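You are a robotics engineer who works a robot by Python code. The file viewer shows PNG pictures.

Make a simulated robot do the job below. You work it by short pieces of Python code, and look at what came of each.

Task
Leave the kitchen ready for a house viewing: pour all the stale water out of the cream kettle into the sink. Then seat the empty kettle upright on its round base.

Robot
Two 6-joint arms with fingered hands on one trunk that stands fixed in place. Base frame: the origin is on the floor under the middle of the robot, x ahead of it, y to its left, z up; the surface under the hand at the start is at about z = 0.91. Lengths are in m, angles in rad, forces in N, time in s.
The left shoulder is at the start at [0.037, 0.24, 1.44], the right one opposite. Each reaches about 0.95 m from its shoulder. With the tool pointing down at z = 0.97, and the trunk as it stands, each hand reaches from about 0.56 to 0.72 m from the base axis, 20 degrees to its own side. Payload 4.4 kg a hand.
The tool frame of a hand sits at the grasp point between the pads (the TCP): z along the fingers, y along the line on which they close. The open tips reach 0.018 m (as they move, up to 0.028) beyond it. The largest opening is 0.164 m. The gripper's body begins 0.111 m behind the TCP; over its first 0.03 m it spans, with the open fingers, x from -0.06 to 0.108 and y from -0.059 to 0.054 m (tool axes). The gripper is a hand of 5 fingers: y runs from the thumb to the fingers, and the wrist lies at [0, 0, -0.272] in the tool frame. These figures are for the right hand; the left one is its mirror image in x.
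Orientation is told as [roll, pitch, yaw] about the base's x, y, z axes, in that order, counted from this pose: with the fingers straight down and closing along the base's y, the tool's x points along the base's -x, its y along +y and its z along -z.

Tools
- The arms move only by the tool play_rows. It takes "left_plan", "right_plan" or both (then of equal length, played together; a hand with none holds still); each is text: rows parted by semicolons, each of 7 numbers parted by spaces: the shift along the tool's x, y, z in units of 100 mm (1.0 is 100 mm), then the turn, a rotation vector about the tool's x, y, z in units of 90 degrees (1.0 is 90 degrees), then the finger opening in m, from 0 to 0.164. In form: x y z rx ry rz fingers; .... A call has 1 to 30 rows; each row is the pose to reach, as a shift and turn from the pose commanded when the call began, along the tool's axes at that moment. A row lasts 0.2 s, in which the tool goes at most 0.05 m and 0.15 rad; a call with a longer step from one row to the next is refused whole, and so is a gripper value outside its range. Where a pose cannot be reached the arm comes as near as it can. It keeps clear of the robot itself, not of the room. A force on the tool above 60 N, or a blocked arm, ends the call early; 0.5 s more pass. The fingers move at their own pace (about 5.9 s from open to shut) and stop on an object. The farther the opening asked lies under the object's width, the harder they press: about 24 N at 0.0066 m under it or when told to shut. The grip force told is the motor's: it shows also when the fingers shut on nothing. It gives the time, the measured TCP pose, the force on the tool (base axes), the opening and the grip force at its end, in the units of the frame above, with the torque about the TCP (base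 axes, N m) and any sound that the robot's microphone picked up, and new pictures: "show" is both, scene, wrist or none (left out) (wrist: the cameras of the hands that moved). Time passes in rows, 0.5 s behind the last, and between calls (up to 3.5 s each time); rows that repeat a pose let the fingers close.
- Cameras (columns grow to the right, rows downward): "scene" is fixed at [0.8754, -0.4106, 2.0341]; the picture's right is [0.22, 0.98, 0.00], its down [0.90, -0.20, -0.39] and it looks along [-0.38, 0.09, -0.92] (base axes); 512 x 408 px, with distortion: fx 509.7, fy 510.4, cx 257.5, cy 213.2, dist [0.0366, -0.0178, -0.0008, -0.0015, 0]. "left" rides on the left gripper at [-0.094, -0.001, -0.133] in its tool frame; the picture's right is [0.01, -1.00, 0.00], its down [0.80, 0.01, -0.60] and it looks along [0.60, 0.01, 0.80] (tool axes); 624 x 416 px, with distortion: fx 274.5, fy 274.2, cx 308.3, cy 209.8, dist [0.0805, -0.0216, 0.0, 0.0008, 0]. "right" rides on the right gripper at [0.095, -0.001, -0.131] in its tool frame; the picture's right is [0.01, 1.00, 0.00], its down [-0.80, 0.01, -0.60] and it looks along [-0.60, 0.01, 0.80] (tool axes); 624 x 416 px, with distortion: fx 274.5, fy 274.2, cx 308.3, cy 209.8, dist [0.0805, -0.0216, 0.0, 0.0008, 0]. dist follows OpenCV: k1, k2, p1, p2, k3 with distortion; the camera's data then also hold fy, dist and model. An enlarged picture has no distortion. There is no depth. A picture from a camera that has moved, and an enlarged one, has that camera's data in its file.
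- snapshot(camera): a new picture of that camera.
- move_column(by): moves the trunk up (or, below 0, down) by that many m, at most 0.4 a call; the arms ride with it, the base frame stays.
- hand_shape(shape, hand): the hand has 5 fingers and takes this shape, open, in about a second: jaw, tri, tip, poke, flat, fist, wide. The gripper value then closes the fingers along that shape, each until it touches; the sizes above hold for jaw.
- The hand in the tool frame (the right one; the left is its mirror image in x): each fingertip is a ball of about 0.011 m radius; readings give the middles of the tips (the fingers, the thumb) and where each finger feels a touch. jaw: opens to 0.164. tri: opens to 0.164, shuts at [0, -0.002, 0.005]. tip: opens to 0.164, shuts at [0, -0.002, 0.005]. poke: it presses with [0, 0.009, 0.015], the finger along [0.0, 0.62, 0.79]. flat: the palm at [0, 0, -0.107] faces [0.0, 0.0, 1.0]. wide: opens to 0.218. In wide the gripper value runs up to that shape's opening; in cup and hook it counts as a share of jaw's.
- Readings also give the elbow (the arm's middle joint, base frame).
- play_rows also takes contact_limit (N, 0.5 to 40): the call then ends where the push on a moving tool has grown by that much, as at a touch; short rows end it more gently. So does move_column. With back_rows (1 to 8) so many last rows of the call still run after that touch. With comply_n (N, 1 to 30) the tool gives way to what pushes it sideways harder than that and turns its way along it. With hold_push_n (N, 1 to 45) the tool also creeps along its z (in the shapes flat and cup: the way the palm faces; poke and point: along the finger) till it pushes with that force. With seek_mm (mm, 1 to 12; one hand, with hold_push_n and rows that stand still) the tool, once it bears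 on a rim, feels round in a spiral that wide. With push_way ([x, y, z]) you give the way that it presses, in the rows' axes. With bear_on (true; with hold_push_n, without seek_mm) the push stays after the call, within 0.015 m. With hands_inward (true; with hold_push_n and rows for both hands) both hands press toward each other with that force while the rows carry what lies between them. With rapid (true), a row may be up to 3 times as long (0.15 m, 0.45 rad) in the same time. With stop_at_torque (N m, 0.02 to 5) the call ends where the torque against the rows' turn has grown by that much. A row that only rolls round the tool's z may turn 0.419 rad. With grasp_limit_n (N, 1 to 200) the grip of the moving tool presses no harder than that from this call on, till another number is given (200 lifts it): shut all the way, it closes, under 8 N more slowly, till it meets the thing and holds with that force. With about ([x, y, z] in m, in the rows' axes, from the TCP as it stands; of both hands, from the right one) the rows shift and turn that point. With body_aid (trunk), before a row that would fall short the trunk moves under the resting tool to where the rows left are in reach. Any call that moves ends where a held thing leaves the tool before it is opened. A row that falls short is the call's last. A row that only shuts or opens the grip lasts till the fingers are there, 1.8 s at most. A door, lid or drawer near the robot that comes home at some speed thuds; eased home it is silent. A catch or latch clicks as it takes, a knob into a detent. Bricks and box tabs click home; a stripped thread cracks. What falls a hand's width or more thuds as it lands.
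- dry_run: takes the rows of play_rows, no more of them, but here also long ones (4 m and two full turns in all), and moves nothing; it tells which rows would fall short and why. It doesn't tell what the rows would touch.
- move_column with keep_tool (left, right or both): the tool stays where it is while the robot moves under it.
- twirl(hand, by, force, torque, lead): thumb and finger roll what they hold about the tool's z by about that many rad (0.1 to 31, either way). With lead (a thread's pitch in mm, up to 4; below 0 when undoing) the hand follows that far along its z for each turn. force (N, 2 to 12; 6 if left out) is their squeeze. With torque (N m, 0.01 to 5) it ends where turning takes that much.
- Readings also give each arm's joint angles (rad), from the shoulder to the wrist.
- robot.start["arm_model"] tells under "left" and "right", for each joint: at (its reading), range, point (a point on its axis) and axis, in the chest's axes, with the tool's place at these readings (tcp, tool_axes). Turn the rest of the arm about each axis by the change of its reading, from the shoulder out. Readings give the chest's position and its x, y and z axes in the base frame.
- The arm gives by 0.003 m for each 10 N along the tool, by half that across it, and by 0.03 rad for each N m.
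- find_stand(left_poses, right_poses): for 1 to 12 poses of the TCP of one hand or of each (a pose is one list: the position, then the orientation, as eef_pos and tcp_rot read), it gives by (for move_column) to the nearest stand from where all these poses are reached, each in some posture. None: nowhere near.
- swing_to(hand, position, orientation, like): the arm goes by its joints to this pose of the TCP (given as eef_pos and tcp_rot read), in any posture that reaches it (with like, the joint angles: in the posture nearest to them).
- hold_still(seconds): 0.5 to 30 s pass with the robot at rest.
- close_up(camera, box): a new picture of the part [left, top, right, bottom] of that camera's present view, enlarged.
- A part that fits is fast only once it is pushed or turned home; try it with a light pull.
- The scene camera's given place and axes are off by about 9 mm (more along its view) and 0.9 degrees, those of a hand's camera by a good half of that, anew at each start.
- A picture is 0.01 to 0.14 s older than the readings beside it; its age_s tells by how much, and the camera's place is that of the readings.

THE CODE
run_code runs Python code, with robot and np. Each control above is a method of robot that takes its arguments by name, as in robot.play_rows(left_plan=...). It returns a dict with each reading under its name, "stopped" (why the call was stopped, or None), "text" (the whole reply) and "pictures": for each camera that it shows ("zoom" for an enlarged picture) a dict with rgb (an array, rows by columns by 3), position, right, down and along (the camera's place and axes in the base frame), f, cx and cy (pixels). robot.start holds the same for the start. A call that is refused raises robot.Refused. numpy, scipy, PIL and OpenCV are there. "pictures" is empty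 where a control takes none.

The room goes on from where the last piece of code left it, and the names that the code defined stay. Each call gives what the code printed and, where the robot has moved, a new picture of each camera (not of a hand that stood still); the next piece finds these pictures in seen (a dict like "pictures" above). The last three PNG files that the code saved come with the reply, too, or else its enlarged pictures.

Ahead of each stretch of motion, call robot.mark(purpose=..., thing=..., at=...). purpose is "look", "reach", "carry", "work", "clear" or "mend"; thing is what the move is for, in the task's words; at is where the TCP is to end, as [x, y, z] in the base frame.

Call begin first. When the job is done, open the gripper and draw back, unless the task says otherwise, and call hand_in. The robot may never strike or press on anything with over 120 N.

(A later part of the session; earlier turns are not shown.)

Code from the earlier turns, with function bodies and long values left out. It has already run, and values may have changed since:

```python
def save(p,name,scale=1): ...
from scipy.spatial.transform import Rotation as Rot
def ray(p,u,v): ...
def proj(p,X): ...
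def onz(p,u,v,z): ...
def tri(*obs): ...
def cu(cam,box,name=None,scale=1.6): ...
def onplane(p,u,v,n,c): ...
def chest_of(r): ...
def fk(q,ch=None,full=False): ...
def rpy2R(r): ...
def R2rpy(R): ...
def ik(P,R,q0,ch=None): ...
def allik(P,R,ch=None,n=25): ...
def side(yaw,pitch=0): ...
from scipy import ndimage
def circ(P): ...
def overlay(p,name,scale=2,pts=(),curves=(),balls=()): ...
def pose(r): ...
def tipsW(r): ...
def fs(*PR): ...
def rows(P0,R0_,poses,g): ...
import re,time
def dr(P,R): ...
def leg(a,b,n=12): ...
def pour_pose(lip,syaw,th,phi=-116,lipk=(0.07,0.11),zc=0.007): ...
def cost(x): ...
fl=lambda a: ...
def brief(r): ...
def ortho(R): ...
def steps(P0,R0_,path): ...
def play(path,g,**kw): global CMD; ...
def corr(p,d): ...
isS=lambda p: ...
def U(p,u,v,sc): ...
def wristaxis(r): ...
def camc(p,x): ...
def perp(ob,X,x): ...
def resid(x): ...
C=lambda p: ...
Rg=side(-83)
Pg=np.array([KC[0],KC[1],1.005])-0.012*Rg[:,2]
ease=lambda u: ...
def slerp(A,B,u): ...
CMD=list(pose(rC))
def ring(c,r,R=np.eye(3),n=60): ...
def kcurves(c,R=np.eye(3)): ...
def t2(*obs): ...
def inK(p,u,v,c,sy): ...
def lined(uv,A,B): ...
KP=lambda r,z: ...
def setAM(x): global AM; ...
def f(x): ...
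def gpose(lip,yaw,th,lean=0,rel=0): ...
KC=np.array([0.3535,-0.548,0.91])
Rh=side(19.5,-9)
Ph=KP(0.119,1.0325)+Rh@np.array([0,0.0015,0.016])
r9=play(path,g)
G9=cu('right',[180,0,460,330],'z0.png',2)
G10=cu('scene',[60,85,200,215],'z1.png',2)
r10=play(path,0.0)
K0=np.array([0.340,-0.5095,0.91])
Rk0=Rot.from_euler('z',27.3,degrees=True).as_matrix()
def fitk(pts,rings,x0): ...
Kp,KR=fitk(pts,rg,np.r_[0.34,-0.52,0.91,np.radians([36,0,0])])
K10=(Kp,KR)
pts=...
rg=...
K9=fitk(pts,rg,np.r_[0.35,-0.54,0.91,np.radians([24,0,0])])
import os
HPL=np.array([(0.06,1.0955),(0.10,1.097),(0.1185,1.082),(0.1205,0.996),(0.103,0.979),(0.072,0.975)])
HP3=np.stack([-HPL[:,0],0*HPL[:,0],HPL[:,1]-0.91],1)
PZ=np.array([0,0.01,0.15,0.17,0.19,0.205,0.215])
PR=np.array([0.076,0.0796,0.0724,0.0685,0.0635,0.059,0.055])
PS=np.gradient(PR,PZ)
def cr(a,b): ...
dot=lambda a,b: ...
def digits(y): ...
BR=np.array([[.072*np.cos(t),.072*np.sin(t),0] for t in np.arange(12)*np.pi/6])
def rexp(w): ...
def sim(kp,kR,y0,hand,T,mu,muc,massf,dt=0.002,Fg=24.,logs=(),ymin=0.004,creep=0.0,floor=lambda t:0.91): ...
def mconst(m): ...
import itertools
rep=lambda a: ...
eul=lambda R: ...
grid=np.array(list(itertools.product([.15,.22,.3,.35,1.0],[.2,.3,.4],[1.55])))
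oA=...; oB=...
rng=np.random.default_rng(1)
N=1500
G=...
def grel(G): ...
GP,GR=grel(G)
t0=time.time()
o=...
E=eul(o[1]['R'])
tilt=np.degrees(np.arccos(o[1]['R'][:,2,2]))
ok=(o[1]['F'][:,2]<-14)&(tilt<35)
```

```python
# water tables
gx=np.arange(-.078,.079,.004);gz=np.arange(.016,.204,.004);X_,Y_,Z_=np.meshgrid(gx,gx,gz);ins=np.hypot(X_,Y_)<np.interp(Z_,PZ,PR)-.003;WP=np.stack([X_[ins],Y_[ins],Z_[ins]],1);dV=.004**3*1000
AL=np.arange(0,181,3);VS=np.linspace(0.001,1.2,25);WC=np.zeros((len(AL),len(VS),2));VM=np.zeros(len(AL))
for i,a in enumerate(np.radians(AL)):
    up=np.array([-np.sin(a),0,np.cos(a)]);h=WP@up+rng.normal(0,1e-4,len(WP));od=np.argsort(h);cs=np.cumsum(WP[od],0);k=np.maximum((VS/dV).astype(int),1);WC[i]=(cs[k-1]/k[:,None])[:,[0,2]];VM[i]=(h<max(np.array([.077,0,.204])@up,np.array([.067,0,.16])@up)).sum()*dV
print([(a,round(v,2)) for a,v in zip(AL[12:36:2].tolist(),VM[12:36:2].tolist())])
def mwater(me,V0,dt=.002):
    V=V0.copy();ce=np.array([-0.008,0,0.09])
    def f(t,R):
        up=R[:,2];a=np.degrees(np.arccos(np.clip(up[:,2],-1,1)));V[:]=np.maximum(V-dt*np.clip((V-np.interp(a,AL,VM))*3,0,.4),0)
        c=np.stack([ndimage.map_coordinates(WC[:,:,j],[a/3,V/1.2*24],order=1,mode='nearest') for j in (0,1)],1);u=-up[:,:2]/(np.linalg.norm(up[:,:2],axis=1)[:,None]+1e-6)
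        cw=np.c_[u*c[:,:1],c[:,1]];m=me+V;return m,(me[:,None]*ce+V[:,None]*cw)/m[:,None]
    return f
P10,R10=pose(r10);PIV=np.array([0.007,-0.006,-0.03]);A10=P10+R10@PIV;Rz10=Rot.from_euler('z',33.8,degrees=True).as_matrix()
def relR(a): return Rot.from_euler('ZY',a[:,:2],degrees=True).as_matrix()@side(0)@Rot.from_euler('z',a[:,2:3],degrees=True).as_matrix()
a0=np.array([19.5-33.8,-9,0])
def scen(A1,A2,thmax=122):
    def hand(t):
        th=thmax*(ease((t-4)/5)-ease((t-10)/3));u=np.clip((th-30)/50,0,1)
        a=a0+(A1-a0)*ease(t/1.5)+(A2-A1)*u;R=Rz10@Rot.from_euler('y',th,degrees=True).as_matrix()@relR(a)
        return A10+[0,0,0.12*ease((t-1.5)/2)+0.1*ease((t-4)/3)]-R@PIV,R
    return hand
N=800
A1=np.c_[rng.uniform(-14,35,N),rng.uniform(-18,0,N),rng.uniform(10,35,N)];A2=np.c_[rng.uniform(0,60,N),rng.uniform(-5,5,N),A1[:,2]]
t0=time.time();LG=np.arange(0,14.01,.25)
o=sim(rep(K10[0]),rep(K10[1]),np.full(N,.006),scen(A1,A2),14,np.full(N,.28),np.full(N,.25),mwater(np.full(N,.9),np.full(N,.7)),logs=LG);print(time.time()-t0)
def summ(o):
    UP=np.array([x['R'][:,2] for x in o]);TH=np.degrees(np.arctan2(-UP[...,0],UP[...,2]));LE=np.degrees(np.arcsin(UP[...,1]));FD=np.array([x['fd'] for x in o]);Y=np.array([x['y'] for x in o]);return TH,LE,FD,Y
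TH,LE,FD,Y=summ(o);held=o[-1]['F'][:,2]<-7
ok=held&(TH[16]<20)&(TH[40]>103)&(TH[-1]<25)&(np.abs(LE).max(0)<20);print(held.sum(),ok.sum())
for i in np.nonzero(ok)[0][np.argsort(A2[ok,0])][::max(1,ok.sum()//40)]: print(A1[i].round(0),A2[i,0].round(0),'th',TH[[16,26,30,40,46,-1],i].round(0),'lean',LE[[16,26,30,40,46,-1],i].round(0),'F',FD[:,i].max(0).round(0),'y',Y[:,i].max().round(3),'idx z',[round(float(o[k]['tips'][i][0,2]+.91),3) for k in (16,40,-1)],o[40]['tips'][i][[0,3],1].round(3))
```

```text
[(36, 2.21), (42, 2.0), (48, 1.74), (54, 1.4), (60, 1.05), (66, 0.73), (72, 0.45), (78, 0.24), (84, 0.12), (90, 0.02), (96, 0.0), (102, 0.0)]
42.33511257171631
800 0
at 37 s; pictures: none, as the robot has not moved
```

```python
good=(TH[16]<20)
for i in np.nonzero(good)[0][np.argsort(A2[good,0])][::max(1,good.sum()//36)]: print(A1[i].round(0),A2[i,0].round(0),'th',TH[[16,26,30,40,46,-1],i].round(0),'lean',LE[[16,26,30,40,46,-1],i].round(0),'F',FD[:,i].max(0).round(0),'y',Y[:,i].max().round(3),'idx z',[round(float(o[k]['tips'][i][0,2]+.91),3) for k in (16,40,-1)],o[40]['tips'][i][[0,3],1].round(3))
```

```text
[ 7. -0. 15.] 0.0 th [13. 60. 71. 78. 52. 13.] lean [ 1.  6. 10. 15.  7.  1.] F [18. 15.  8. 33. 30.] y 0.007 idx z [1.11, 1.102, 1.109] [-0.02  -0.018]
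[ 1. -4. 11.] 2.0 th [17. 58. 72. 81. 51. 12.] lean [ 5.  6. 11. 17.  5.  1.] F [18. 11.  4. 29. 32.] y 0.007 idx z [1.109, 1.103, 1.109] [-0.02  -0.018]
[22. -5. 25.] 4.0 th [ 8. 66. 73. 77. 55. 10.] lean [13.  6. 11. 13. 11.  5.] F [16. 19.  9. 32. 32.] y 0.007 idx z [1.109, 1.101, 1.106] [-0.021 -0.017]
[20. -4. 27.] 5.0 th [ 8. 64. 73. 74. 54. 13.] lean [15.  6. 11. 14.  9.  5.] F [15. 18.  5. 32. 33.] y 0.007 idx z [1.11, 1.102, 1.106] [-0.02  -0.018]
[-14.  -1.  17.] 6.0 th [13. 57. 71. 78. 49. 13.] lean [ 6.  5. 10. 18.  3.  7.] F [17. 11.  1. 30. 29.] y 0.007 idx z [1.111, 1.103, 1.11] [-0.019 -0.019]
[-2. -1. 26.] 7.0 th [11. 61. 74. 77. 53. 12.] lean [11.  8. 11. 15.  7. 10.] F [16. 16.  5. 31. 29.] y 0.007 idx z [1.11, 1.102, 1.109] [-0.02  -0.018]
[ 4. -4. 31.] 8.0 th [ 7. 63. 75. 75. 53. 12.] lean [18.  8. 11. 14.  8. 11.] F [15. 17.  5. 32. 34.] y 0.008 idx z [1.109, 1.102, 1.106] [-0.02  -0.018]
[13. -4. 32.] 9.0 th [ 7. 67. 76. 77. 55. 19.] lean [19.  7. 12. 14. 11.  0.] F [15. 20.  6. 33. 34.] y 0.008 idx z [1.109, 1.101, 1.103] [-0.021 -0.018]
[30. -4. 16.] 10.0 th [13. 63. 79. 85. 55.  9.] lean [ 7.  7. 13. 20. 10. -2.] F [16. 20.  3. 30. 35.] y 0.007 idx z [1.11, 1.101, 1.107] [-0.021 -0.018]
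[29. -8. 22.] 11.0 th [12. 66. 79. 83. 56.  6.] lean [12.  4. 13. 18. 11.  3.] F [15. 19.  5. 31. 39.] y 0.007 idx z [1.107, 1.1, 1.106] [-0.021 -0.018]
[24. -4. 19.] 12.0 th [11. 64. 81. 86. 56.  9.] lean [ 9.  8. 13. 20. 10.  2.] F [16. 19.  4. 31. 33.] y 0.007 idx z [1.11, 1.1, 1.107] [-0.021 -0.018]
[28. -7. 33.] 14.0 th [ 4. 75. 86. 80. 58. 16.] lean [19.  4.  8. 17. 16.  1.] F [15. 22.  7. 34. 35.] y 0.007 idx z [1.109, 1.1, 1.102] [-0.021 -0.019]
[25. -5. 24.] 16.0 th [ 9. 64. 82. 83. 54.  8.] lean [12.  8. 11. 20. 13.  5.] F [15. 18.  5. 32. 33.] y 0.007 idx z [1.109, 1.102, 1.107] [-0.02  -0.019]
[-11.  -0.  14.] 17.0 th [14. 56. 78. 92. 49. 13.] lean [ 4.  6. 12. 20.  7.  5.] F [16. 10.  1. 29. 29.] y 0.007 idx z [1.111, 1.106, 1.11] [-0.017 -0.02 ]
[ 5. -4. 23.] 18.0 th [10. 61. 83. 86. 55.  8.] lean [12. 10. 13. 22.  8.  7.] F [15. 16.  3. 31. 33.] y 0.007 idx z [1.109, 1.1, 1.108] [-0.021 -0.019]
[24. -2. 11.] 19.0 th [15. 58. 83. 96. 52. 10.] lean [ 3. 10. 13. 21. 11. -4.] F [14. 16.  1. 30. 32.] y 0.007 idx z [1.111, 1.105, 1.108] [-0.018 -0.019]
[10. -5. 17.] 21.0 th [15. 61. 87. 93. 56.  7.] lean [10. 10. 13. 24.  8.  3.] F [16. 15.  4. 28. 35.] y 0.007 idx z [1.109, 1.1, 1.108] [-0.021 -0.019]
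[ 3. -0. 26.] 23.0 th [13. 63. 89. 91. 58. 11.] lean [ 9. 10. 13. 23. 11.  9.] F [16. 16.  4. 30. 26.] y 0.007 idx z [1.109, 1.099, 1.108] [-0.021 -0.019]
[16. -5. 20.] 24.0 th [11. 59. 88. 95. 53.  7.] lean [10. 11. 13. 23. 14.  3.] F [14. 17.  3. 30. 35.] y 0.007 idx z [1.109, 1.102, 1.107] [-0.02 -0.02]
[27. -6. 25.] 27.0 th [ 8. 65. 96. 96. 54.  6.] lean [12. 11. 12. 22. 20.  5.] F [14. 18.  6. 32. 33.] y 0.007 idx z [1.109, 1.101, 1.107] [-0.02 -0.02]
[-3. -1. 30.] 28.0 th [12. 65. 97. 93. 59. 10.] lean [13. 10. 14. 23. 14. 13.] F [17. 17.  3. 32. 31.] y 0.008 idx z [1.109, 1.097, 1.108] [-0.023 -0.017]
[14. -4. 30.] 30.0 th [  7.  68. 100.  95.  61.   7.] lean [17. 13. 15. 24. 17. 10.] F [19. 18.  7. 33. 34.] y 0.008 idx z [1.109, 1.097, 1.106] [-0.022 -0.018]
[-2. -1. 31.] 32.0 th [13. 63. 95. 95. 58. 11.] lean [12. 12. 17. 24. 15. 13.] F [18. 18.  4. 32. 31.] y 0.008 idx z [1.109, 1.099, 1.108] [-0.021 -0.02 ]
[14. -2. 29.] 34.0 th [ 9. 64. 96. 98. 58.  8.] lean [16. 14. 18. 25. 21.  9.] F [18. 19.  6. 32. 33.] y 0.008 idx z [1.11, 1.099, 1.106] [-0.021 -0.02 ]
[26. -1. 25.] 35.0 th [ 11.  65.  98. 103.  58.  10.] lean [11. 15. 18. 25. 23.  6.] F [16. 18.  6. 32. 30.] y 0.008 idx z [1.11, 1.098, 1.107] [-0.021 -0.02 ]
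[11. -4. 12.] 36.0 th [ 15.  55.  87. 114.  53.   9.] lean [ 4. 12. 23. 23. 13. -2.] F [13. 15.  2. 29. 32.] y 0.007 idx z [1.11, 1.105, 1.108] [-0.017  0.002]
[-10.  -3.  25.] 39.0 th [ 10.  58.  96. 105.  59.  10.] lean [12. 11. 25. 28. 11.  9.] F [20. 18.  3. 31. 30.] y 0.008 idx z [1.11, 1.098, 1.108] [-0.021 -0.019]
[ 8. -5. 15.] 40.0 th [ 19.  56.  89. 117.  55.   9.] lean [10. 13. 26. 25. 14. -0.] F [14. 16.  3. 28. 34.] y 0.007 idx z [1.107, 1.105, 1.107] [-0.017  0.004]
[ 9. -1. 21.] 42.0 th [ 11.  58.  93. 120.  57.  11.] lean [ 6. 14. 26. 22. 17.  4.] F [14. 16.  4. 32. 26.] y 0.008 idx z [1.11, 1.105, 1.107] [-0.017  0.004]
[ 3. -4. 13.] 45.0 th [ 18.  53.  85. 115.  56.  11.] lean [ 7. 13. 28. 28. 13. -3.] F [15. 16.  6. 30. 33.] y 0.007 idx z [1.109, 1.104, 1.106] [-0.017  0.008]
[27. -1. 16.] 46.0 th [ 13.  61.  94. 122.  61.  14.] lean [ 0. 16. 27. 28. 16. -8.] F [18. 18. 10. 33. 26.] y 0.007 idx z [1.109, 1.103, 1.105] [-0.017  0.015]
[30. -1. 30.] 47.0 th [ 11.  72. 109. 136.  73.  22.] lean [14. 18. 26. 23. 18. -3.] F [18. 20. 10. 32. 32.] y 0.008 idx z [1.11, 1.101, 1.102] [-0.018  0.021]
[ 5. -3. 20.] 49.0 th [ 11.  56.  92. 121.  59.  13.] lean [ 9. 15. 30. 27. 17.  1.] F [17. 16.  8. 31. 32.] y 0.007 idx z [1.11, 1.104, 1.106] [-0.017  0.01 ]
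[14. -6. 21.] 50.0 th [ 13.  59.  93. 123.  61.  14.] lean [12. 16. 30. 28. 14. -6.] F [19. 17. 11. 28. 37.] y 0.007 idx z [1.108, 1.102, 1.103] [-0.017  0.017]
[31. -7. 26.] 52.0 th [  7.  70. 106. 136.  71.  18.] lean [13. 17. 30. 30. 16. -7.] F [21. 22. 13. 33. 34.] y 0.007 idx z [1.109, 1.1, 1.102] [-0.017  0.025]
[-6. -2. 23.] 54.0 th [ 11.  58.  97. 127.  63.  15.] lean [10. 16. 35. 29. 17.  5.] F [17. 21.  7. 32. 30.] y 0.008 idx z [1.11, 1.104, 1.105] [-0.017  0.008]
[-0. -3. 15.] 55.0 th [ 12.  53.  89. 121.  62.  16.] lean [ 4. 15. 35. 35. 11. -7.] F [19. 17. 10. 32. 29.] y 0.008 idx z [1.111, 1.103, 1.104] [-0.017  0.015]
[27. -6. 25.] 58.0 th [  8.  66. 101. 132.  68.  19.] lean [12. 19. 35. 34. 16. -8.] F [22. 22. 12. 32. 34.] y 0.007 idx z [1.109, 1.1, 1.101] [-0.017  0.027]
at 37 s; pictures: none, as the robot has not moved
```

```python
def HR(yaw,e,sg): 
    a=np.stack(np.broadcast_arrays(np.atleast_1d(yaw),e,sg),1).astype(float);return relR(a)
# carry equilibria
cfg=np.array(list(itertools.product([-5,-10,-15,-20],[14,18,22,26],[19.5,35],[.15,.28,.4])));N=len(cfg)
def hand(t):
    u=ease(t/1.5);R=HR(19.5+(cfg[:,2]-19.5)*u,-9+(cfg[:,0]+9)*ease((t-2)/1.5),cfg[:,1]*u);return A10+[0,0,0.1*ease((t-1.5)/2)]-R@PIV,R
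o=sim(rep(K10[0]),rep(K10[1]),np.full(N,.006),hand,5,cfg[:,3],np.full(N,.25),mwater(np.full(N,.9),np.full(N,.7)),logs=(1.5,5))
o2=sim(rep(K10[0]),rep(K10[1]),np.full(N,.006),hand,5,np.full(N,1.0),np.full(N,.3),mwater(np.full(N,.9),cfg[:,3]*2.5),logs=(1.5,5),creep=90)
for i in range(0,N,3): print(cfg[i,:3],*[f"{eul(x[1]['R'][j]).round(0)} y{x[1]['y'][j]:.3f}" for x,j in((o,i),(o,i+1),(o,i+2),(o2,i),(o2,i+2))],o[1]['fd'][i+1].round(0))
```

```text
[-5.  14.  19.5] [87. 46.  9.] y0.006 [86. 38. 18.] y0.006 [82. 32. 17.] y0.006 [86. 46.  7.] y0.005 [86. 45.  7.] y0.005 [ 0.  0.  3.  9. 25.]
[-5. 14. 35.] [102.  46.   9.] y0.006 [101.  37.  18.] y0.006 [98. 32. 17.] y0.006 [102.  46.   7.] y0.005 [101.  45.   7.] y0.005 [ 0.  0.  3. 10. 25.]
[-5.  18.  19.5] [91. 46. 13.] y0.006 [89. 36. 20.] y0.006 [84. 29. 18.] y0.006 [90. 45. 10.] y0.005 [89. 44. 10.] y0.005 [ 0.  0.  3. 10. 25.]
[-5. 18. 35.] [54. 12.  6.] y0.007 [104.  36.  20.] y0.006 [102.  32.  19.] y0.006 [105.  45.  10.] y0.005 [104.  42.  10.] y0.005 [ 0.  0.  3. 10. 26.]
[-5.  22.  19.5] [37. 10.  9.] y0.007 [91. 35. 22.] y0.006 [86. 27. 20.] y0.006 [93. 42. 14.] y0.005 [ -7.  31. -14.] y0.007 [ 0.  0.  3. 11. 26.]
[-5. 22. 35.] [42. 12.  6.] y0.008 [106.  35.  22.] y0.006 [103.  29.  20.] y0.006 [  8.  30. -14.] y0.007 [  8.  31. -14.] y0.007 [ 0.  0.  3. 11. 26.]
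[-5.  26.  19.5] [28. 11. 10.] y0.008 [94. 34. 24.] y0.006 [88. 25. 22.] y0.007 [ -6.  32. -11.] y0.007 [ -6.  33. -11.] y0.007 [ 0.  0.  4. 12. 26.]
[-5. 26. 35.] [  9.  32. -12.] y0.007 [110.  35.  24.] y0.006 [105.  27.  22.] y0.006 [ 10.  32. -11.] y0.007 [ 10.  33. -11.] y0.007 [ 0.  0.  4. 11. 25.]
[-10.   14.   19.5] [85. 48.  5.] y0.005 [86. 41. 15.] y0.006 [83. 33. 14.] y0.006 [85. 48.  3.] y0.005 [84. 48.  3.] y0.005 [ 0.  0.  2.  7. 22.]
[-10.  14.  35.] [101.  48.   5.] y0.005 [101.  40.  15.] y0.006 [98. 33. 14.] y0.006 [100.  48.   3.] y0.005 [100.  48.   3.] y0.005 [ 0.  0.  2.  7. 22.]
[-10.   18.   19.5] [89. 47.  8.] y0.005 [89. 40. 17.] y0.006 [85. 30. 16.] y0.006 [89. 47.  6.] y0.005 [88. 47.  6.] y0.005 [ 0.  0.  3.  8. 22.]
[-10.  18.  35.] [104.  48.   8.] y0.005 [104.  40.  17.] y0.006 [101.  32.  16.] y0.006 [104.  47.   6.] y0.005 [103.  47.   7.] y0.005 [ 0.  0.  3.  8. 22.]
[-10.   22.   19.5] [38.  7.  7.] y0.007 [93. 40. 18.] y0.006 [86. 27. 17.] y0.006 [93. 45. 10.] y0.005 [ -7.  28. -13.] y0.007 [ 0.  0.  3.  8. 22.]
[-10.  22.  35.] [43.  8.  5.] y0.007 [108.  40.  18.] y0.006 [103.  29.  17.] y0.006 [  8.  26. -13.] y0.007 [  8.  28. -13.] y0.007 [ 0.  0.  3.  8. 22.]
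[-10.   26.   19.5] [28.  7.  9.] y0.008 [97. 40. 20.] y0.006 [88. 25. 19.] y0.007 [-6. 28. -9.] y0.007 [-6. 29. -9.] y0.007 [ 0.  0.  3.  8. 22.]
[-10.  26.  35.] [ 10.  28. -10.] y0.007 [113.  40.  20.] y0.006 [104.  26.  19.] y0.006 [10. 28. -9.] y0.007 [10. 29. -9.] y0.007 [ 0.  0.  3.  8. 22.]
[-15.   14.   19.5] [82. 49.  1.] y0.005 [86. 45. 11.] y0.006 [83. 34. 12.] y0.006 [80. 49. -0.] y0.005 [79. 49. -0.] y0.005 [ 0.  0.  1.  4. 19.]
[-15.  14.  35.] [97. 49.  1.] y0.005 [102.  45.  11.] y0.006 [98. 34. 12.] y0.006 [96. 49. -0.] y0.005 [95. 49. -0.] y0.005 [ 0.  0.  1.  4. 19.]
[-15.   18.   19.5] [86. 48.  3.] y0.005 [90. 45. 13.] y0.006 [85. 31. 13.] y0.006 [87. 48.  3.] y0.005 [86. 48.  2.] y0.005 [ 0.  0.  2.  5. 19.]
[-15.  18.  35.] [100.  48.   2.] y0.005 [106.  45.  13.] y0.006 [101.  33.  13.] y0.006 [103.  48.   3.] y0.005 [102.  48.   3.] y0.005 [ 0.  0.  2.  5. 19.]
[-15.   22.   19.5] [38.  3.  6.] y0.007 [94. 44. 14.] y0.006 [86. 28. 14.] y0.006 [92. 45.  7.] y0.005 [91. 45.  7.] y0.005 [ 0.  0.  2.  5. 20.]
[-15.  22.  35.] [43.  4.  5.] y0.007 [109.  44.  14.] y0.006 [102.  30.  14.] y0.006 [  8.  23. -11.] y0.007 [  8.  24. -11.] y0.007 [ 0.  0.  2.  5. 20.]
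[-15.   26.   19.5] [29.  3.  8.] y0.007 [96. 41. 16.] y0.006 [88. 25. 16.] y0.006 [-6. 24. -7.] y0.007 [-6. 26. -7.] y0.007 [ 0.  2.  0.  6. 21.]
[-15.  26.  35.] [10. 25. -8.] y0.007 [112.  41.  16.] y0.006 [104.  27.  16.] y0.006 [10. 24. -7.] y0.007 [ 9. 26. -7.] y0.007 [ 0.  2.  0.  6. 21.]
[-20.   14.   19.5] [74. 49. -1.] y0.005 [85. 48.  6.] y0.005 [84. 40. 10.] y0.006 [80. 49. -1.] y0.005 [71. 49. -1.] y0.005 [ 0.  0.  1.  2. 17.]
[-20.  14.  35.] [90. 49. -1.] y0.005 [101.  48.   6.] y0.005 [99. 40. 10.] y0.006 [95. 49. -1.] y0.005 [87. 49. -1.] y0.005 [ 0.  0.  1.  2. 17.]
[-20.   18.   19.5] [77. 48. -0.] y0.005 [88. 46.  8.] y0.005 [88. 41. 12.] y0.006 [85. 48.  0.] y0.005 [80. 49. -1.] y0.005 [ 0.  1.  0.  3. 18.]
[-20.  18.  35.] [91. 49. -1.] y0.005 [104.  46.   8.] y0.005 [104.  41.  12.] y0.006 [101.  48.   0.] y0.005 [97. 48. -1.] y0.005 [ 0.  1.  0.  3. 18.]
[-20.   22.   19.5] [79. 46. -4.] y0.005 [91. 43.  9.] y0.006 [92. 40. 14.] y0.006 [89. 45.  3.] y0.005 [88. 45.  3.] y0.005 [ 0.  2.  0.  4. 20.]
[-20.  22.  35.] [44.  0.  4.] y0.007 [106.  43.   9.] y0.006 [108.  40.  13.] y0.006 [ 8. 19. -9.] y0.007 [ 7. 20. -9.] y0.007 [ 0.  2.  0.  4. 20.]
[-20.   26.   19.5] [30. -0.  7.] y0.007 [93. 40. 11.] y0.006 [95. 37. 15.] y0.006 [-6. 20. -5.] y0.007 [-6. 22. -5.] y0.007 [ 0.  2.  0.  5. 20.]
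[-20.  26.  35.] [10. 21. -6.] y0.007 [109.  40.  11.] y0.006 [110.  37.  14.] y0.006 [10. 20. -5.] y0.007 [ 9. 22. -5.] y0.007 [ 0.  2.  0.  5. 20.]
at 37 s; pictures: none, as the robot has not moved
```

```python
cfg=np.array(list(itertools.product([36,44,52,60],[.15,.28,.4])));N=len(cfg)
def es(u,em):
    sg=np.interp(u,[0,.15,.3,.5,1],[20,26,42,80,165]);f=np.interp(u,[0,.15,.3,.5,.75,1],[0,.5,.9,1,1,.8]);return -6+(em+6)*f,sg
def hand(t):
    u=ease(t/1.5);e,sg=es(np.clip((t-4)/10,0,1)-np.clip((t-15)/4,0,1),cfg[:,0]);R=HR(19.5+10*u,-9+(e+9)*u,sg*u);return A10+[0,0,0.12*ease((t-1.5)/2)+0.15*ease((t-4)/3)]-R@PIV,R
LG=[4,5.5,7,8,9,10,11,12,13,14,15,16,17,18,20]
for crp in (0,90):
  o=sim(rep(K10[0]),rep(K10[1]),np.full(N,.006),hand,20,cfg[:,1] if crp==0 else np.ones(N),np.full(N,.25),mwater(np.full(N,.9),np.full(N,.7)),logs=LG,creep=crp)
  TH,LE,FD,Y=summ(o)
  print('sigma',[round(float(es(np.clip((t-4)/10,0,1)-np.clip((t-15)/4,0,1),0)[1])) for t in LG])
  for i in range(0,N,1 if crp==0 else 3): print(crp,cfg[i],'th',TH[:,i].round(0).astype(int),'lean',LE[:,i].round(0).astype(int))
```

```text
sigma [20, 26, 42, 61, 80, 97, 114, 131, 148, 165, 165, 122, 80, 37, 20]
0 [36.    0.15] th [ 11  29  52  63  74  85  98 112 128 144 144 102  70  47  19] lean [  5  10   6  12  19  27  32  33  32  26  26  32  20  -3 -11]
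0 [36.    0.28] th [ 32  37  30  59  71  83  97 113 129 145 145 102  70  46  16] lean [ 17  32  36  10  20  27  32  34  32  26  27  31  19  -4 -11]
0 [36.   0.4] th [ 29  35  32  56  68  80  95 112 129 144 145 102  69  45  15] lean [ 16  31  43   9  19  27  31  33  32  26  26  31  19  -5 -11]
0 [44.    0.15] th [ 11  32  55  67  78  87  98 111 124 138 138 101  73  51  18] lean [ 5 10  8 11 17 22 25 27 26 21 21 27 18 -2 -9]
0 [44.    0.28] th [ 32  38  50  60  73  84  97 110 124 138 138 101  72  48  15] lean [17 33  4 14 19 24 27 28 26 21 21 26 18 -1 -8]
0 [44.   0.4] th [ 29  36  45  57  70  82  95 109 123 136 136  99  68  42   8] lean [16 33 13 15 21 26 28 29 26 20 20 29 23  4 -2]
0 [52.    0.15] th [ 11  35  60  69  77  84  94 104 114  98  66  31   3  54  17] lean [ 5  9  8 12 16 20 22 22 22 28 38 46 41  0 -8]
0 [52.    0.28] th [ 32  37  55  64  75  84  94 104 116 123 100  71  61  42   7] lean [17 32  6 13 17 21 23 23 21 16 28 45 34 10  2]
0 [52.   0.4] th [ 29  37  52  62  73  83  93 104 116 127 117  86  62  39   4] lean [16 33  8 15 18 22 24 24 22 15 18 37 29 12  3]
0 [60.    0.15] th [ 11  39  64  69  74  80  87  93 102  95  85  50  60  48   9] lean [ 5  9  8 12 14 17 19 21 22 27 32 44 39  9  2]
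0 [60.    0.28] th [ 32  36  59  67  75  81  89  97 106 106  98  71  65  45   6] lean [17 30  7 12 15 17 18 19 19 19 25 39 21 10  3]
0 [60.   0.4] th [ 29  36  57  66  74  82  89  98 108 112 105  78  63  43   4] lean [16 32  7 12 15 18 18 19 18 15 21 35 25 10  3]
sigma [20, 26, 42, 61, 80, 97, 114, 131, 148, 165, 165, 122, 80, 37, 20]
90 [36.    0.15] th [ 22  39  29  54  72  82  95 110 127 142 138 105  64  44  27] lean [ 15  24  38  11  18  25  30  33  32  25  22  40  32   3 -13]
90 [44.    0.15] th [ 22  39  40  63  75  85  97 109 123 133 121 103  81  49   4] lean [15 26 25 11 15 21 25 26 26 20 21 28 25 30 11]
90 [52.    0.15] th [ 22  38  55  65  74  80  89  98 108 105  73  33  14  42  20] lean [ 15  27   5  12  15  21  25  27  25  24  38  47  47  11 -10]
90 [60.    0.15] th [ 22  38  60  65  70  75  82  91 100  98  75  37  36  44  18] lean [15 28  8 11 15 20 22 23 24 25 35 42 44 11 -9]
at 37 s; pictures: none, as the robot has not moved
```

```python
cf=np.array(list(itertools.product([0,8,15],[18,25,32],[30,45],[-0.004])));ens=[(.15,0),(.28,0),(.4,0),(1.0,90),(1.0,40)]
cfg=np.repeat(cf,1,0);N=len(cfg)
def hand(t):
    u=ease(t/1.8);w=ease((t-2)/2.5);R=HR(19.5+(cfg[:,2]-19.5)*u,-9+(cfg[:,0]+9)*ease(t/1.2)+(-15-cfg[:,0])*w,cfg[:,1]*u);return A10+np.array([0,0,0.12*ease((t-2)/2.5)-0.004*u])-R@PIV,R
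OO=[sim(rep(K10[0]),rep(K10[1]),np.full(N,.006),hand,6,np.full(N,m_),np.full(N,.27),mwater(np.full(N,.9),np.full(N,.7)),logs=(2,6),creep=c_) for m_,c_ in ens]
for i in range(N): print(cfg[i,:3],'little y',[round(float(x[0]['tips'][i][3,1]),3) for x in OO],*[eul(x[1]['R'][i]).round(0).astype(int) for x in OO],OO[1][1]['fd'][i].round(0),OO[1][1]['tips'][i][:,1].round(3))
```

```text
[ 0. 18. 30.] little y [-0.0, -0.0, -0.001, -0.001, -0.001] [38  5  1] [38  1  1] [38  0  2] [97 48  3] [97 42  8] [ 0. 16.  0. 38. 28.] [-0.021 -0.014 -0.007  0.001  0.007]
[ 0. 18. 45.] little y [0.008, 0.008, 0.007, 0.007, 0.007] [ 17  20 -14] [41  4 -1] [41  1  0] [ 16  22 -14] [ 16  22 -14] [ 0. 22.  0. 33. 22.] [-0.019 -0.01  -0.     0.009  0.011]
[ 0. 25. 30.] little y [0.003, 0.003, 0.002, 0.003, 0.003] [ 5 24 -8] [30  3  6] [32  0  7] [ 4 25 -8] [ 4 24 -8] [ 0. 20.  0. 34. 27.] [-0.02  -0.011 -0.001  0.008  0.01 ]
[ 0. 25. 45.] little y [0.012, 0.011, 0.008, 0.012, 0.011] [20 24 -8] [23 18 -8] [39  3  5] [19 25 -8] [19 24 -8] [ 4. 31.  0. 23. 21.] [-0.02  -0.004  0.013  0.03   0.017]
[ 0. 32. 30.] little y [0.007, 0.007, 0.005, 0.006, 0.006] [ 8 26 -2] [10 20 -2] [13 14  0] [ 7 27 -2] [ 7 27 -2] [ 5. 32.  0. 24. 22.] [-0.021 -0.003  0.014  0.031  0.017]
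[ 0. 32. 45.] little y [0.015, 0.014, 0.008, 0.013, 0.013] [23 26 -2] [25 19 -2] [27 14  0] [22 27 -2] [22 27 -2] [ 6. 31.  0. 23. 22.] [-0.021 -0.003  0.014  0.031  0.017]
[ 8. 18. 30.] little y [-0.002, -0.002, -0.002, -0.002, -0.002] [39  6  1] [39  2  1] [38 -1  1] [98 48  3] [96 41  8] [ 0. 17.  0. 39. 29.] [-0.021 -0.014 -0.007  0.     0.006]
[ 8. 18. 45.] little y [0.004, 0.004, 0.004, 0.004, 0.004] [ 17  21 -14] [45  4  0] [45  1  1] [ 16  22 -14] [ 16  21 -14] [ 0. 21.  0. 36. 24.] [-0.02  -0.011 -0.002  0.006  0.01 ]
[ 8. 25. 30.] little y [0.001, 0.001, 0.001, 0.0, 0.001] [ 5 24 -8] [32  3  7] [33  0  7] [ 4 25 -8] [ 4 24 -8] [ 0. 19.  0. 36. 28.] [-0.021 -0.012 -0.003  0.006  0.009]
[ 8. 25. 45.] little y [0.009, 0.008, 0.008, 0.007, 0.008] [21 24 -8] [22 19 -8] [41  3  6] [19 25 -8] [19 24 -8] [ 4. 32.  0. 23. 21.] [-0.02  -0.004  0.013  0.03   0.017]
[ 8. 32. 30.] little y [0.004, 0.004, 0.003, 0.001, 0.002] [ 8 26 -2] [10 20 -2] [15 12  2] [ 7 27 -2] [ 7 27 -2] [ 4. 32.  0. 23. 22.] [-0.021 -0.003  0.014  0.031  0.017]
[ 8. 32. 45.] little y [0.01, 0.01, 0.009, 0.006, 0.008] [23 26 -2] [25 20 -2] [27 15  0] [22 27 -2] [22 27 -2] [ 4. 31.  0. 23. 22.] [-0.021 -0.004  0.014  0.031  0.017]
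[15. 18. 30.] little y [-0.004, -0.004, -0.004, -0.005, -0.004] [39  6  1] [39  2  1] [39  0  1] [98 47  4] [96 39  8] [ 0. 17.  0. 39. 30.] [-0.021 -0.014 -0.007 -0.     0.006]
[15. 18. 45.] little y [0.001, 0.001, 0.001, -0.001, 0.0] [47  7  0] [48  3  1] [48  0  1] [113  47   4] [109  33   9] [ 0. 19.  0. 38. 28.] [-0.02  -0.012 -0.004  0.004  0.008]
[15. 25. 30.] little y [-0.001, -0.001, -0.001, -0.003, -0.002] [ 5 24 -8] [34  2  7] [35  0  7] [ 4 25 -8] [ 4 24 -8] [ 0. 18.  0. 37. 29.] [-0.021 -0.012 -0.004  0.005  0.008]
[15. 25. 45.] little y [0.002, 0.003, 0.004, 0.0, 0.001] [20 24 -8] [45  4  6] [45  1  7] [19 25 -8] [19 24 -8] [ 0. 21.  0. 35. 28.] [-0.02  -0.011 -0.001  0.008  0.01 ]
[15. 32. 30.] little y [0.001, 0.001, 0.001, -0.002, -0.001] [ 8 27 -2] [10 20 -2] [28  2 11] [ 7 27 -2] [ 7 27 -2] [ 4. 33.  0. 23. 22.] [-0.021 -0.003  0.014  0.031  0.017]
[15. 32. 45.] little y [0.003, 0.005, 0.006, -0.0, 0.002] [23 26 -2] [26 20 -2] [28 15  0] [22 27 -2] [22 27 -2] [ 4. 31.  0. 22. 22.] [-0.021 -0.004  0.013  0.031  0.017]
at 37 s; pictures: none, as the robot has not moved
```

```python
P0,R0_=CMD;Apiv=P0+R0_@PIV
def entry(u):
    R=HR(19.5+6.5*ease(u),-9+9*ease(u*1.5),31*ease(u))[0];return Apiv+np.array([-0.006,0.025,-0.004])*ease(u)-R@PIV,R
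N=1
for m_,c_ in ens:
    x=sim(rep(K10[0]),rep(K10[1]),np.full(N,.006),lambda t:tuple(rep(a) for a in entry(t/1.8)),2.2,np.full(N,m_),np.full(N,.27),mwater(np.full(N,.9),np.full(N,.7)),logs=(2.2,),creep=c_)[0];print(x['p'][0],eul(x['R'][0]).round(0),x['tips'][0][:,1].round(3),x['F'][0].round(1))
path=[entry(u) for u in np.linspace(0,1,10)[1:]]
q=np.array(r10['right_joint angles'])
for P,R in path: q,e=ik(P,R,q)
print(q,steps(*CMD,path));t_=robot.dry_run(right_plan=rows(*CMD,path,0))['text'];print(t_)
if t_.startswith('every'):
    robot.mark(purpose='mend',thing='cream kettle (handle)',at=fl(path[-1][0]))
    r11=play(path,0.0);brief(r11)
    G13=cu('scene',[65,70,215,250],'z1.png',2)
```

```text
[ 0.3278 -0.5023  0.9149] [18. -1.  6.] [-0.027 -0.015 -0.003  0.009  0.006] [ 3.9 -2.4  1.6]
[ 0.3282 -0.5007  0.9153] [18. -2.  6.] [-0.027 -0.015 -0.003  0.008  0.006] [ 3.8 -3.   2.6]
[ 0.3275 -0.4971  0.9163] [19. -2.  7.] [-0.027 -0.016 -0.004  0.007  0.006] [ 3.6 -2.9  1.9]
[ 0.3242 -0.4983  0.9163] [19. -1.  7.] [-0.026 -0.015 -0.003  0.008  0.005] [ 0.2 -0.2  1. ]
[ 0.3247 -0.4963  0.9163] [20. -1.  7.] [-0.027 -0.015 -0.004  0.007  0.005] [ 0.5 -0.3  1.3]
[-0.7722  1.0134  0.      1.3256  0.1685  1.2295  2.8001] (np.float64(0.006126694977142696), 0.10066203608536)
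every row is in reach
right fingertips at the last pose, as now bent (base frame): [[0.264, -0.571, 1.098], [0.257, -0.558, 1.073], [0.251, -0.545, 1.049], [0.245, -0.531, 1.024], [0.244, -0.542, 1.069]]
stopped None t 39.2
  right_eef_pos [0.2486, -0.5491, 1.0677]
  right_tcp_rot [-1.596, 1.094, 1.987]
  right_ft_force [1.7, -5.4, 5.8]
  right_wrist_torque [-1.76, -0.98, -0.45]
  right_finger_gap 0.0
  right_grip_force 24.0
  right_shape wide
  right_fingertips [[0.043, 0.0074, 0.0064], [0.0134, 0.0078, 0.0049], [-0.0141, 0.0076, 0.0045], [-0.043, 0.008, 0.0059], [-0.0001, -0.0097, 0.0008]]
  right_touch [None, None, [-0.017, 0.0083, 0.0194], [-0.0456, 0.0182, -0.0224], [0.0056, -0.0155, -0.0243]]
  right_joint angles [-0.819, 1.026, 0.0, 1.391, 0.218, 1.204, 2.691]
  right_elbow [-0.1684, -0.5233, 1.3144]
  chest position [0.005, -0.0046, 1.4303]
at 39 s; pictures: scene, right, z1.png
```

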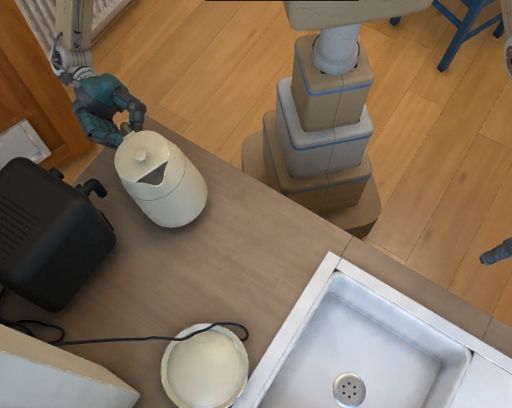

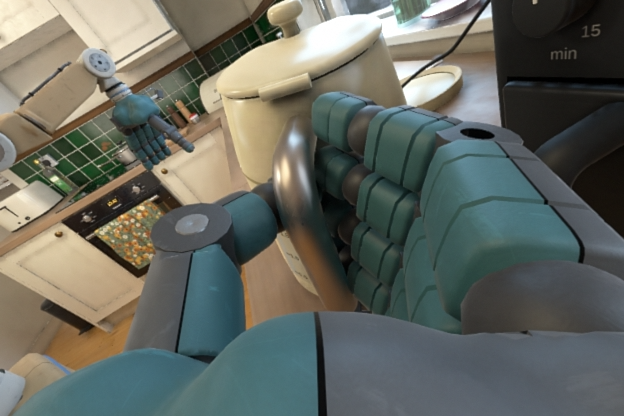

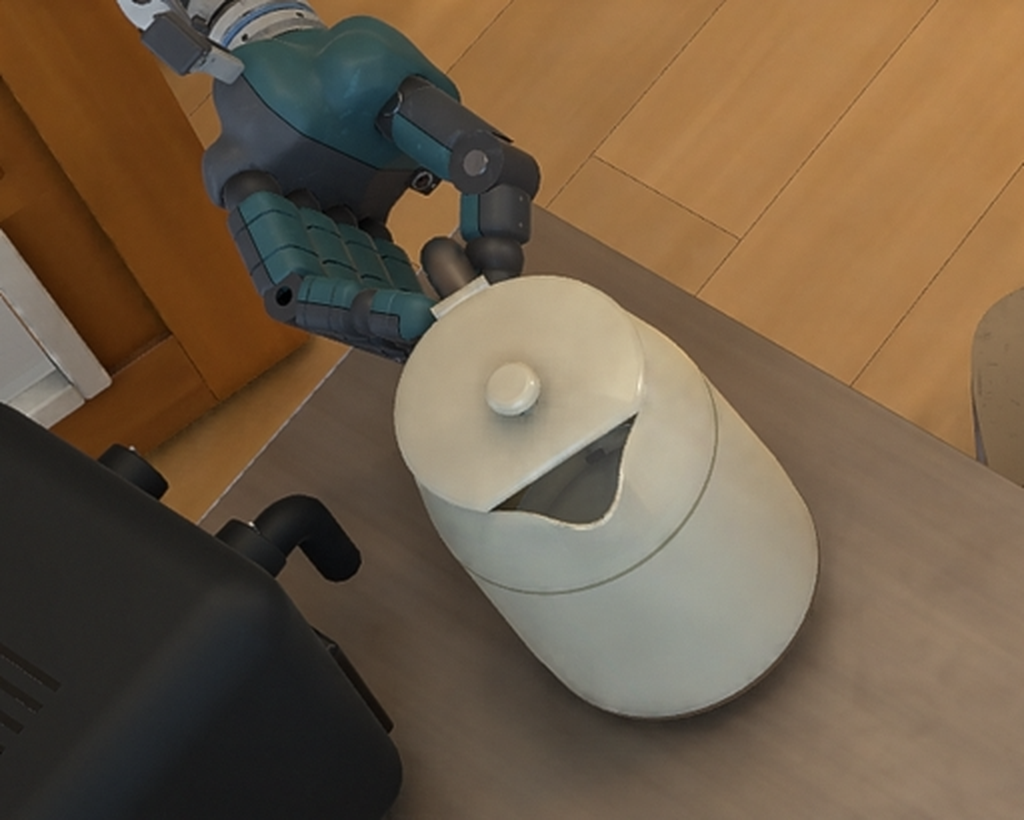

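```python
R11=seen['right']
pts=[('knob',U(G13,513,388,2)),('lidL',U(G13,487,511,2)),('lidR',U(G13,641,409,2)),('h1',U(G13,436,314,2)),('h2',U(G13,485,282,2)),('knob',U(R11,285,12,1)),('h2',U(R11,261,94,1)),('h1',U(R11,311,79,1))]
rg=[('seam',U(G13,u,v,2)) for u,v in [(470,572),(540,593),(610,582),(670,544),(705,490),(717,430)]]+[('bot',U(G13,u,v,2)) for u,v in [(590,704),(660,717),(730,695),(790,642),(815,585),(816,535)]]+[('lid',U(G13,u,v,2)) for u,v in [(395,415),(412,470),(450,502),(550,276),(610,295),(640,345)]]
K11=fitk(pts,rg,np.r_[0.33,-0.49,0.92,np.radians([25,0,12])])
def report(r,K):
    P,R=pose(r);toK=lambda t:K[1].T@(P+R@np.array(t)-K[0])+[0,0,0.91]
    for t,c in zip(r['right_fingertips'],r.get('right_touch') or [None]*5): print(toK(t),None if c is None else toK(c))
    print('bar in tool',[R.T@(K[0]+K[1]@[-0.119,0,h]-P) for h in (0.165,0.125,0.085)],'hand',eul(R@side(0).T)[:].round(1),'rel',eul(K[1].T@R@side(0).T).round(1))
report(r11,K11)
```

```text
kettle [ 0.335  -0.4869  0.923 ] yaw,pitch,roll [20.3 -5.6  9.6] rms 0.55
[-0.0765 -0.0219  1.1044] None
[-0.0813 -0.0133  1.0764] None
[-0.0849 -0.0048  1.0505] [-0.0704 -0.0036  1.0461]
[-0.0868  0.0037  1.0229] [-0.1148 -0.0071  1.0201]
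[-0.0875  0.0071  1.0695] [-0.112   0.0092  1.0791]
bar in tool [array([ 0.0037, -0.0057, -0.0315]), array([-0.0341,  0.0067, -0.0275]), array([-0.0719,  0.0191, -0.0236])] hand [25.1 -0.7 27.3] rel [ 3.9  5.7 18.1]
at 39 s; pictures: none, as the robot has not moved
```

```python
HP30=HP3.copy()
def setbar(dr):
    global HP3
    HP3=HP30.copy();HP3[1:5,0]+=dr
grid=np.array(list(itertools.product([.2,.3,.45,.7,1.0],[.25,.4,.6],[1.4,1.8])));N=len(grid)
P11,R11_=pose(r11)
def hB(t):
    if t<3.4: P,R=Ph+np.array([0,0.003,0.04])*ease((t-1.2)/1.8),Rh
    else:
        u=(t-3.4)/1.8;P,R=entry(u);P1,R1_=entry(1);P=P+(P11-P1)*ease(u);R=Rot.from_rotvec(Rot.from_matrix(R11_@R1_.T).as_rotvec()*ease(u)).as_matrix()@R
    return rep(P),rep(R)
res=[]
for dr_ in (0,0.002,0.004):
  setbar(dr_)
  for crp in (0,20,60):
    o=sim(rep(KC),rep(Rot.from_euler('z',19.5,degrees=True).as_matrix()),np.full(N,.028),hB,5.4,grid[:,0],grid[:,1],mconst(grid[:,2]),logs=(1.2,3.4,5.4),creep=crp)
    for i in range(N):
        c=0
        for x,K,F in zip(o,(K9,K10,K11),([4.1,-.5,.1],[1.45,0,-8.9],[1.7,-5.4,5.8])):
            c+=(np.linalg.norm(x['p'][i]-K[0])/.005)**2+(np.degrees(Rot.from_matrix(x['R'][i]@K[1].T).magnitude())/2)**2+(np.linalg.norm(x['F'][i]-F)/2)**2
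        res.append((c,dr_,crp,grid[i],[eul(x['R'][i]).round(0) for x in o[1:]],[x['F'][i].round(1) for x in o]))
res.sort(key=lambda a:a[0])
for a in res[:12]: print(round(a[0],1),*a[1:4],*a[4],*a[5])
```

```text
44.9 0 0 [0.3  0.25 1.4 ] [35.  1. -1.] [20. -1.  6.] [ 1.7 -0.9 -2.1] [ 1.4 -0.  -7.9] [ 2.6 -1.5 -1.4]
46.1 0 20 [0.3  0.25 1.4 ] [35.  1. -1.] [21. -2.  6.] [ 2.  -1.3 -3. ] [ 0.9 -0.8 -7. ] [ 0.7 -0.1 -0.4]
48.2 0.002 60 [0.3 0.6 1.4] [36.  1. -1.] [18. -1.  8.] [ 2.1 -1.2 -1.8] [ 1.3 -1.1 -7.2] [0.4 0.1 0.7]
48.9 0.004 20 [0.3 0.4 1.8] [35.  1. -3.] [18. -2.  7.] [ 2.8 -2.  -3.1] [ 1.5 -2.  -8.4] [ 1.6 -0.7  0.9]
49.0 0.002 60 [0.2 0.6 1.4] [35.  1. -1.] [18. -1.  8.] [ 2.2 -1.2 -1.7] [ 1.5 -1.1 -7.4] [0.5 0.1 0.8]
49.6 0.004 20 [0.3 0.4 1.4] [38.  1. -3.] [19. -3.  9.] [ 2.4 -1.6 -1.7] [ 1.2 -1.7 -6.3] [ 0.9 -1.   1.3]
49.7 0 20 [0.2  0.25 1.4 ] [35.  1. -1.] [20. -1.  6.] [ 1.9 -1.2 -3.1] [ 1.  -0.9 -7.1] [ 0.8 -0.  -0.2]
49.7 0.002 20 [0.3  0.25 1.8 ] [36.  1. -1.] [22. -2.  7.] [ 2.5 -1.6 -4. ] [ 1.2 -1.1 -9. ] [ 0.9 -0.2 -1.1]
49.8 0.002 0 [0.3  0.25 1.8 ] [36.  1. -1.] [21. -1.  7.] [ 2.4 -1.1 -3.3] [  1.8   0.  -10.2] [ 2.9 -2.1 -2.9]
50.6 0.002 20 [0.2  0.25 1.8 ] [36.  1. -1.] [21. -2.  7.] [ 2.4 -1.6 -3.7] [ 1.3 -1.1 -9.2] [ 1.  -0.1 -0.8]
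51.1 0.002 60 [0.3 0.4 1.4] [36.  1. -1.] [19. -2.  8.] [ 2.  -1.  -2.2] [ 1.3 -1.  -7.4] [0.4 0.  0.5]
51.1 0.002 60 [0.2 0.4 1.4] [36.  1. -1.] [18. -2.  8.] [ 2.1 -1.  -2.1] [ 1.4 -1.  -7.4] [0.4 0.1 0.6]
at 39 s; pictures: none, as the robot has not moved
```

```python
import inspect
PR0=PR.copy()
def setgeo(dr,nail):
    global PR
    setbar(dr);PR=PR0+nail
grid=np.array(list(itertools.product([.2,.25,.3,.35,.45,.6],[.2,.27,.35],[1.4,1.65,1.9])));N=len(grid)
res=[]
for dr_,nail in [(0,.003),(0,.005),(0,.007),(-.002,.005),(-.002,.007),(.002,.005)]:
  setgeo(dr_,nail)
  for crp in (0,5):
    o=sim(rep(KC),rep(Rot.from_euler('z',19.5,degrees=True).as_matrix()),np.full(N,.028),hB,5.4,grid[:,0],grid[:,1],mconst(grid[:,2]),logs=(1.2,3.4,5.4),creep=crp)
    for i in range(N):
        c=0
        for x,K,F in zip(o,(K9,K10,K11),([4.1,-.5,.1],[1.45,0,-8.9],[1.7,-5.4,5.8])):
            c+=(np.linalg.norm(x['p'][i]-K[0])/.005)**2+(np.degrees(Rot.from_matrix(x['R'][i]@K[1].T).magnitude())/2)**2+(np.linalg.norm(x['F'][i]-F)/2)**2
        res.append((c,(dr_,nail),crp,grid[i],[eul(x['R'][i]).round(0) for x in o[1:]],[x['F'][i].round(1) for x in o]))
res.sort(key=lambda a:a[0])
for a in res[:8]: print(round(a[0],1),*a[1:4],*a[4],*a[5])
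A11=P11+R11_@PIV
cfg=np.array(list(itertools.product([25.1,38],[-5,-15],[28,32,38])));N=len(cfg)
def hand(t):
    u=ease(t/1.2);w=ease(t/2.5);R=HR(25.1+(cfg[:,0]-25.1)*u,-.7+(cfg[:,1]+.7)*w,27.3+(cfg[:,2]-27.3)*u);return A11+np.array([0,0,0.11*w])-R@PIV,R
for nail in (.003,.006):
    setgeo(0,nail)
    OO=[sim(rep(K11[0]+K11[1]@[.002,0,0]),rep(K11[1]),np.full(N,.0075),hand,4,np.full(N,m_),np.full(N,.26),mwater(np.full(N,.9),np.full(N,.7)),logs=(4,),creep=c_)[0] for m_,c_ in [(.15,0),(.28,0),(.45,0),(.3,10)]]
    for i in range(N): print(nail,cfg[i],*[f"{eul(x['R'][i]).round(0).astype(int)} {x['tips'][i][3,1]:.3f}" for x in OO],OO[1]['fd'][i].round(0))
```

```text
43.6 (-0.002, 0.005) 5 [0.35 0.27 1.9 ] [37.  2. -2.] [21. -2.  7.] [ 3.2 -1.7 -4.2] [ 0.6 -1.  -9. ] [ 2.1 -1.5 -2. ]
43.9 (-0.002, 0.005) 5 [0.3  0.27 1.9 ] [36.  2. -2.] [20. -2.  7.] [ 3.  -1.7 -4. ] [ 1.  -1.4 -8.7] [ 2.3 -1.3 -1.8]
44.6 (-0.002, 0.005) 5 [0.25 0.27 1.9 ] [36.  1. -2.] [20. -2.  7.] [ 2.9 -1.7 -3.7] [ 1.4 -1.4 -9. ] [ 2.3 -1.2 -1.8]
45.1 (-0.002, 0.005) 5 [0.3  0.27 1.65] [37.  1. -1.] [21. -2.  8.] [ 2.5 -1.4 -2.9] [ 1.  -1.1 -7.6] [ 1.8 -1.4 -1.6]
45.4 (0, 0.003) 5 [0.3  0.27 1.9 ] [37.  2. -2.] [21. -2.  7.] [ 3.  -1.6 -4.1] [ 1.  -1.4 -8.7] [ 2.2 -1.4 -1.9]
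45.6 (0, 0.003) 5 [0.35 0.27 1.9 ] [37.  2. -2.] [21. -2.  7.] [ 3.1 -1.6 -4.4] [ 0.6 -1.4 -8.6] [ 2.1 -1.6 -2. ]
45.6 (-0.002, 0.005) 0 [0.3  0.27 1.9 ] [36.  2. -2.] [19. -1.  7.] [ 2.9 -1.2 -3.4] [  1.6  -0.3 -10.4] [ 3.5 -2.2 -2.5]
45.8 (0, 0.003) 0 [0.35 0.27 1.9 ] [38.  2. -2.] [20. -1.  7.] [ 3.  -1.1 -3.5] [ 1.1 -0.8 -9.3] [ 3.3 -2.4 -2.8]
0.003 [25.1 -5.  28. ] [  0  29 -10] 0.031 [21  8 11] 0.007 [21  3 13] 0.005 [ 1 26 -8] 0.030 [ 0. 21.  0. 33. 27.]
0.003 [25.1 -5.  32. ] [ 1 30 -7] 0.032 [ 7 20 -1] 0.027 [20  3 16] 0.005 [ 2 29 -5] 0.031 [ 8. 28.  0. 26. 26.]
0.003 [25.1 -5.  38. ] [ 2 30 -1] 0.033 [ 4 25  0] 0.032 [19  5 21] 0.007 [ 3 31  0] 0.032 [12. 30.  3. 22. 26.]
0.003 [ 25.1 -15.   28. ] [ 0 23 -6] 0.033 [ 1 16 -6] 0.032 [23 -4 13] 0.005 [ 0 22 -6] 0.032 [10. 33.  0. 28. 26.]
0.003 [ 25.1 -15.   32. ] [ 2 23 -3] 0.033 [ 3 17 -2] 0.032 [22 -4 16] 0.006 [ 2 23 -2] 0.033 [10. 32.  0. 27. 27.]
0.003 [ 25.1 -15.   38. ] [ 4 22  2] 0.034 [ 4 19  2] 0.033 [19 -2 20] 0.009 [ 4 24  2] 0.034 [12. 34.  2. 28. 28.]
0.003 [38. -5. 28.] [ 13  29 -10] 0.031 [30 10  8] 0.011 [32  4 12] 0.007 [14 26 -8] 0.030 [ 2. 21.  0. 33. 28.]
0.003 [38. -5. 32.] [14 29 -6] 0.032 [19 19 -1] 0.027 [31  4 15] 0.007 [14 28 -6] 0.031 [ 8. 28.  1. 25. 26.]
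0.003 [38. -5. 38.] [15 30 -1] 0.033 [17 24  1] 0.031 [30  5 20] 0.009 [16 30  0] 0.032 [12. 30.  3. 22. 26.]
0.003 [ 38. -15.  28.] [13 22 -6] 0.032 [14 15 -6] 0.031 [33 -4 12] 0.007 [13 22 -6] 0.032 [10. 32.  0. 27. 26.]
0.003 [ 38. -15.  32.] [15 23 -3] 0.033 [16 16 -2] 0.031 [32 -3 15] 0.008 [14 23 -2] 0.033 [10. 31.  1. 25. 27.]
0.003 [ 38. -15.  38.] [16 23  2] 0.034 [17 19  2] 0.033 [30 -1 20] 0.011 [17 24  2] 0.034 [12. 34.  2. 27. 28.]
0.006 [25.1 -5.  28. ] [ -2  26 -10] 0.032 [20  4 14] 0.005 [19  0 14] 0.003 [ 2 21 -6] 0.028 [ 3. 19.  3. 35. 29.]
0.006 [25.1 -5.  32. ] [-2 27 -7] 0.033 [18  5 17] 0.006 [18  0 18] 0.004 [ 0 25 -5] 0.031 [ 3. 20.  5. 35. 32.]
0.006 [25.1 -5.  38. ] [ 0 28 -2] 0.033 [ 4 21  3] 0.029 [18  1 24] 0.004 [ 1 29 -1] 0.032 [16. 31. 10. 26. 33.]
0.006 [ 25.1 -15.   28. ] [-2 20 -6] 0.033 [20 -3 13] 0.005 [20 -7 15] 0.004 [-2 19 -6] 0.032 [ 4. 20.  2. 40. 32.]
0.006 [ 25.1 -15.   32. ] [-1 21 -3] 0.034 [17 -1 15] 0.009 [19 -7 19] 0.004 [ 0 21 -3] 0.033 [ 4. 22.  4. 40. 36.]
0.006 [ 25.1 -15.   38. ] [ 1 21  2] 0.034 [ 2 17  3] 0.033 [19 -6 24] 0.005 [ 2 23  2] 0.034 [17. 35.  9. 26. 34.]
0.006 [38. -5. 28.] [ 11  26 -10] 0.032 [30  5 13] 0.006 [29  0 14] 0.005 [14 22 -6] 0.028 [ 6. 19.  5. 36. 31.]
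0.006 [38. -5. 32.] [11 27 -7] 0.033 [29  6 16] 0.008 [29  0 17] 0.005 [13 25 -5] 0.031 [ 5. 20.  6. 35. 33.]
0.006 [38. -5. 38.] [13 28 -2] 0.033 [17 21  3] 0.029 [28  1 23] 0.006 [14 29 -1] 0.032 [16. 31. 10. 26. 33.]
0.006 [ 38. -15.  28.] [11 20 -6] 0.033 [31 -3 13] 0.007 [30 -8 14] 0.006 [11 19 -6] 0.032 [ 6. 20.  4. 40. 33.]
0.006 [ 38. -15.  32.] [12 21 -3] 0.034 [14 13 -1] 0.031 [30 -7 18] 0.006 [12 21 -3] 0.033 [16. 34.  9. 26. 33.]
0.006 [ 38. -15.  38.] [14 21  2] 0.034 [15 17  3] 0.033 [30 -6 24] 0.006 [15 23  2] 0.034 [17. 35.  9. 26. 34.]
at 39 s; pictures: none, as the robot has not moved
```

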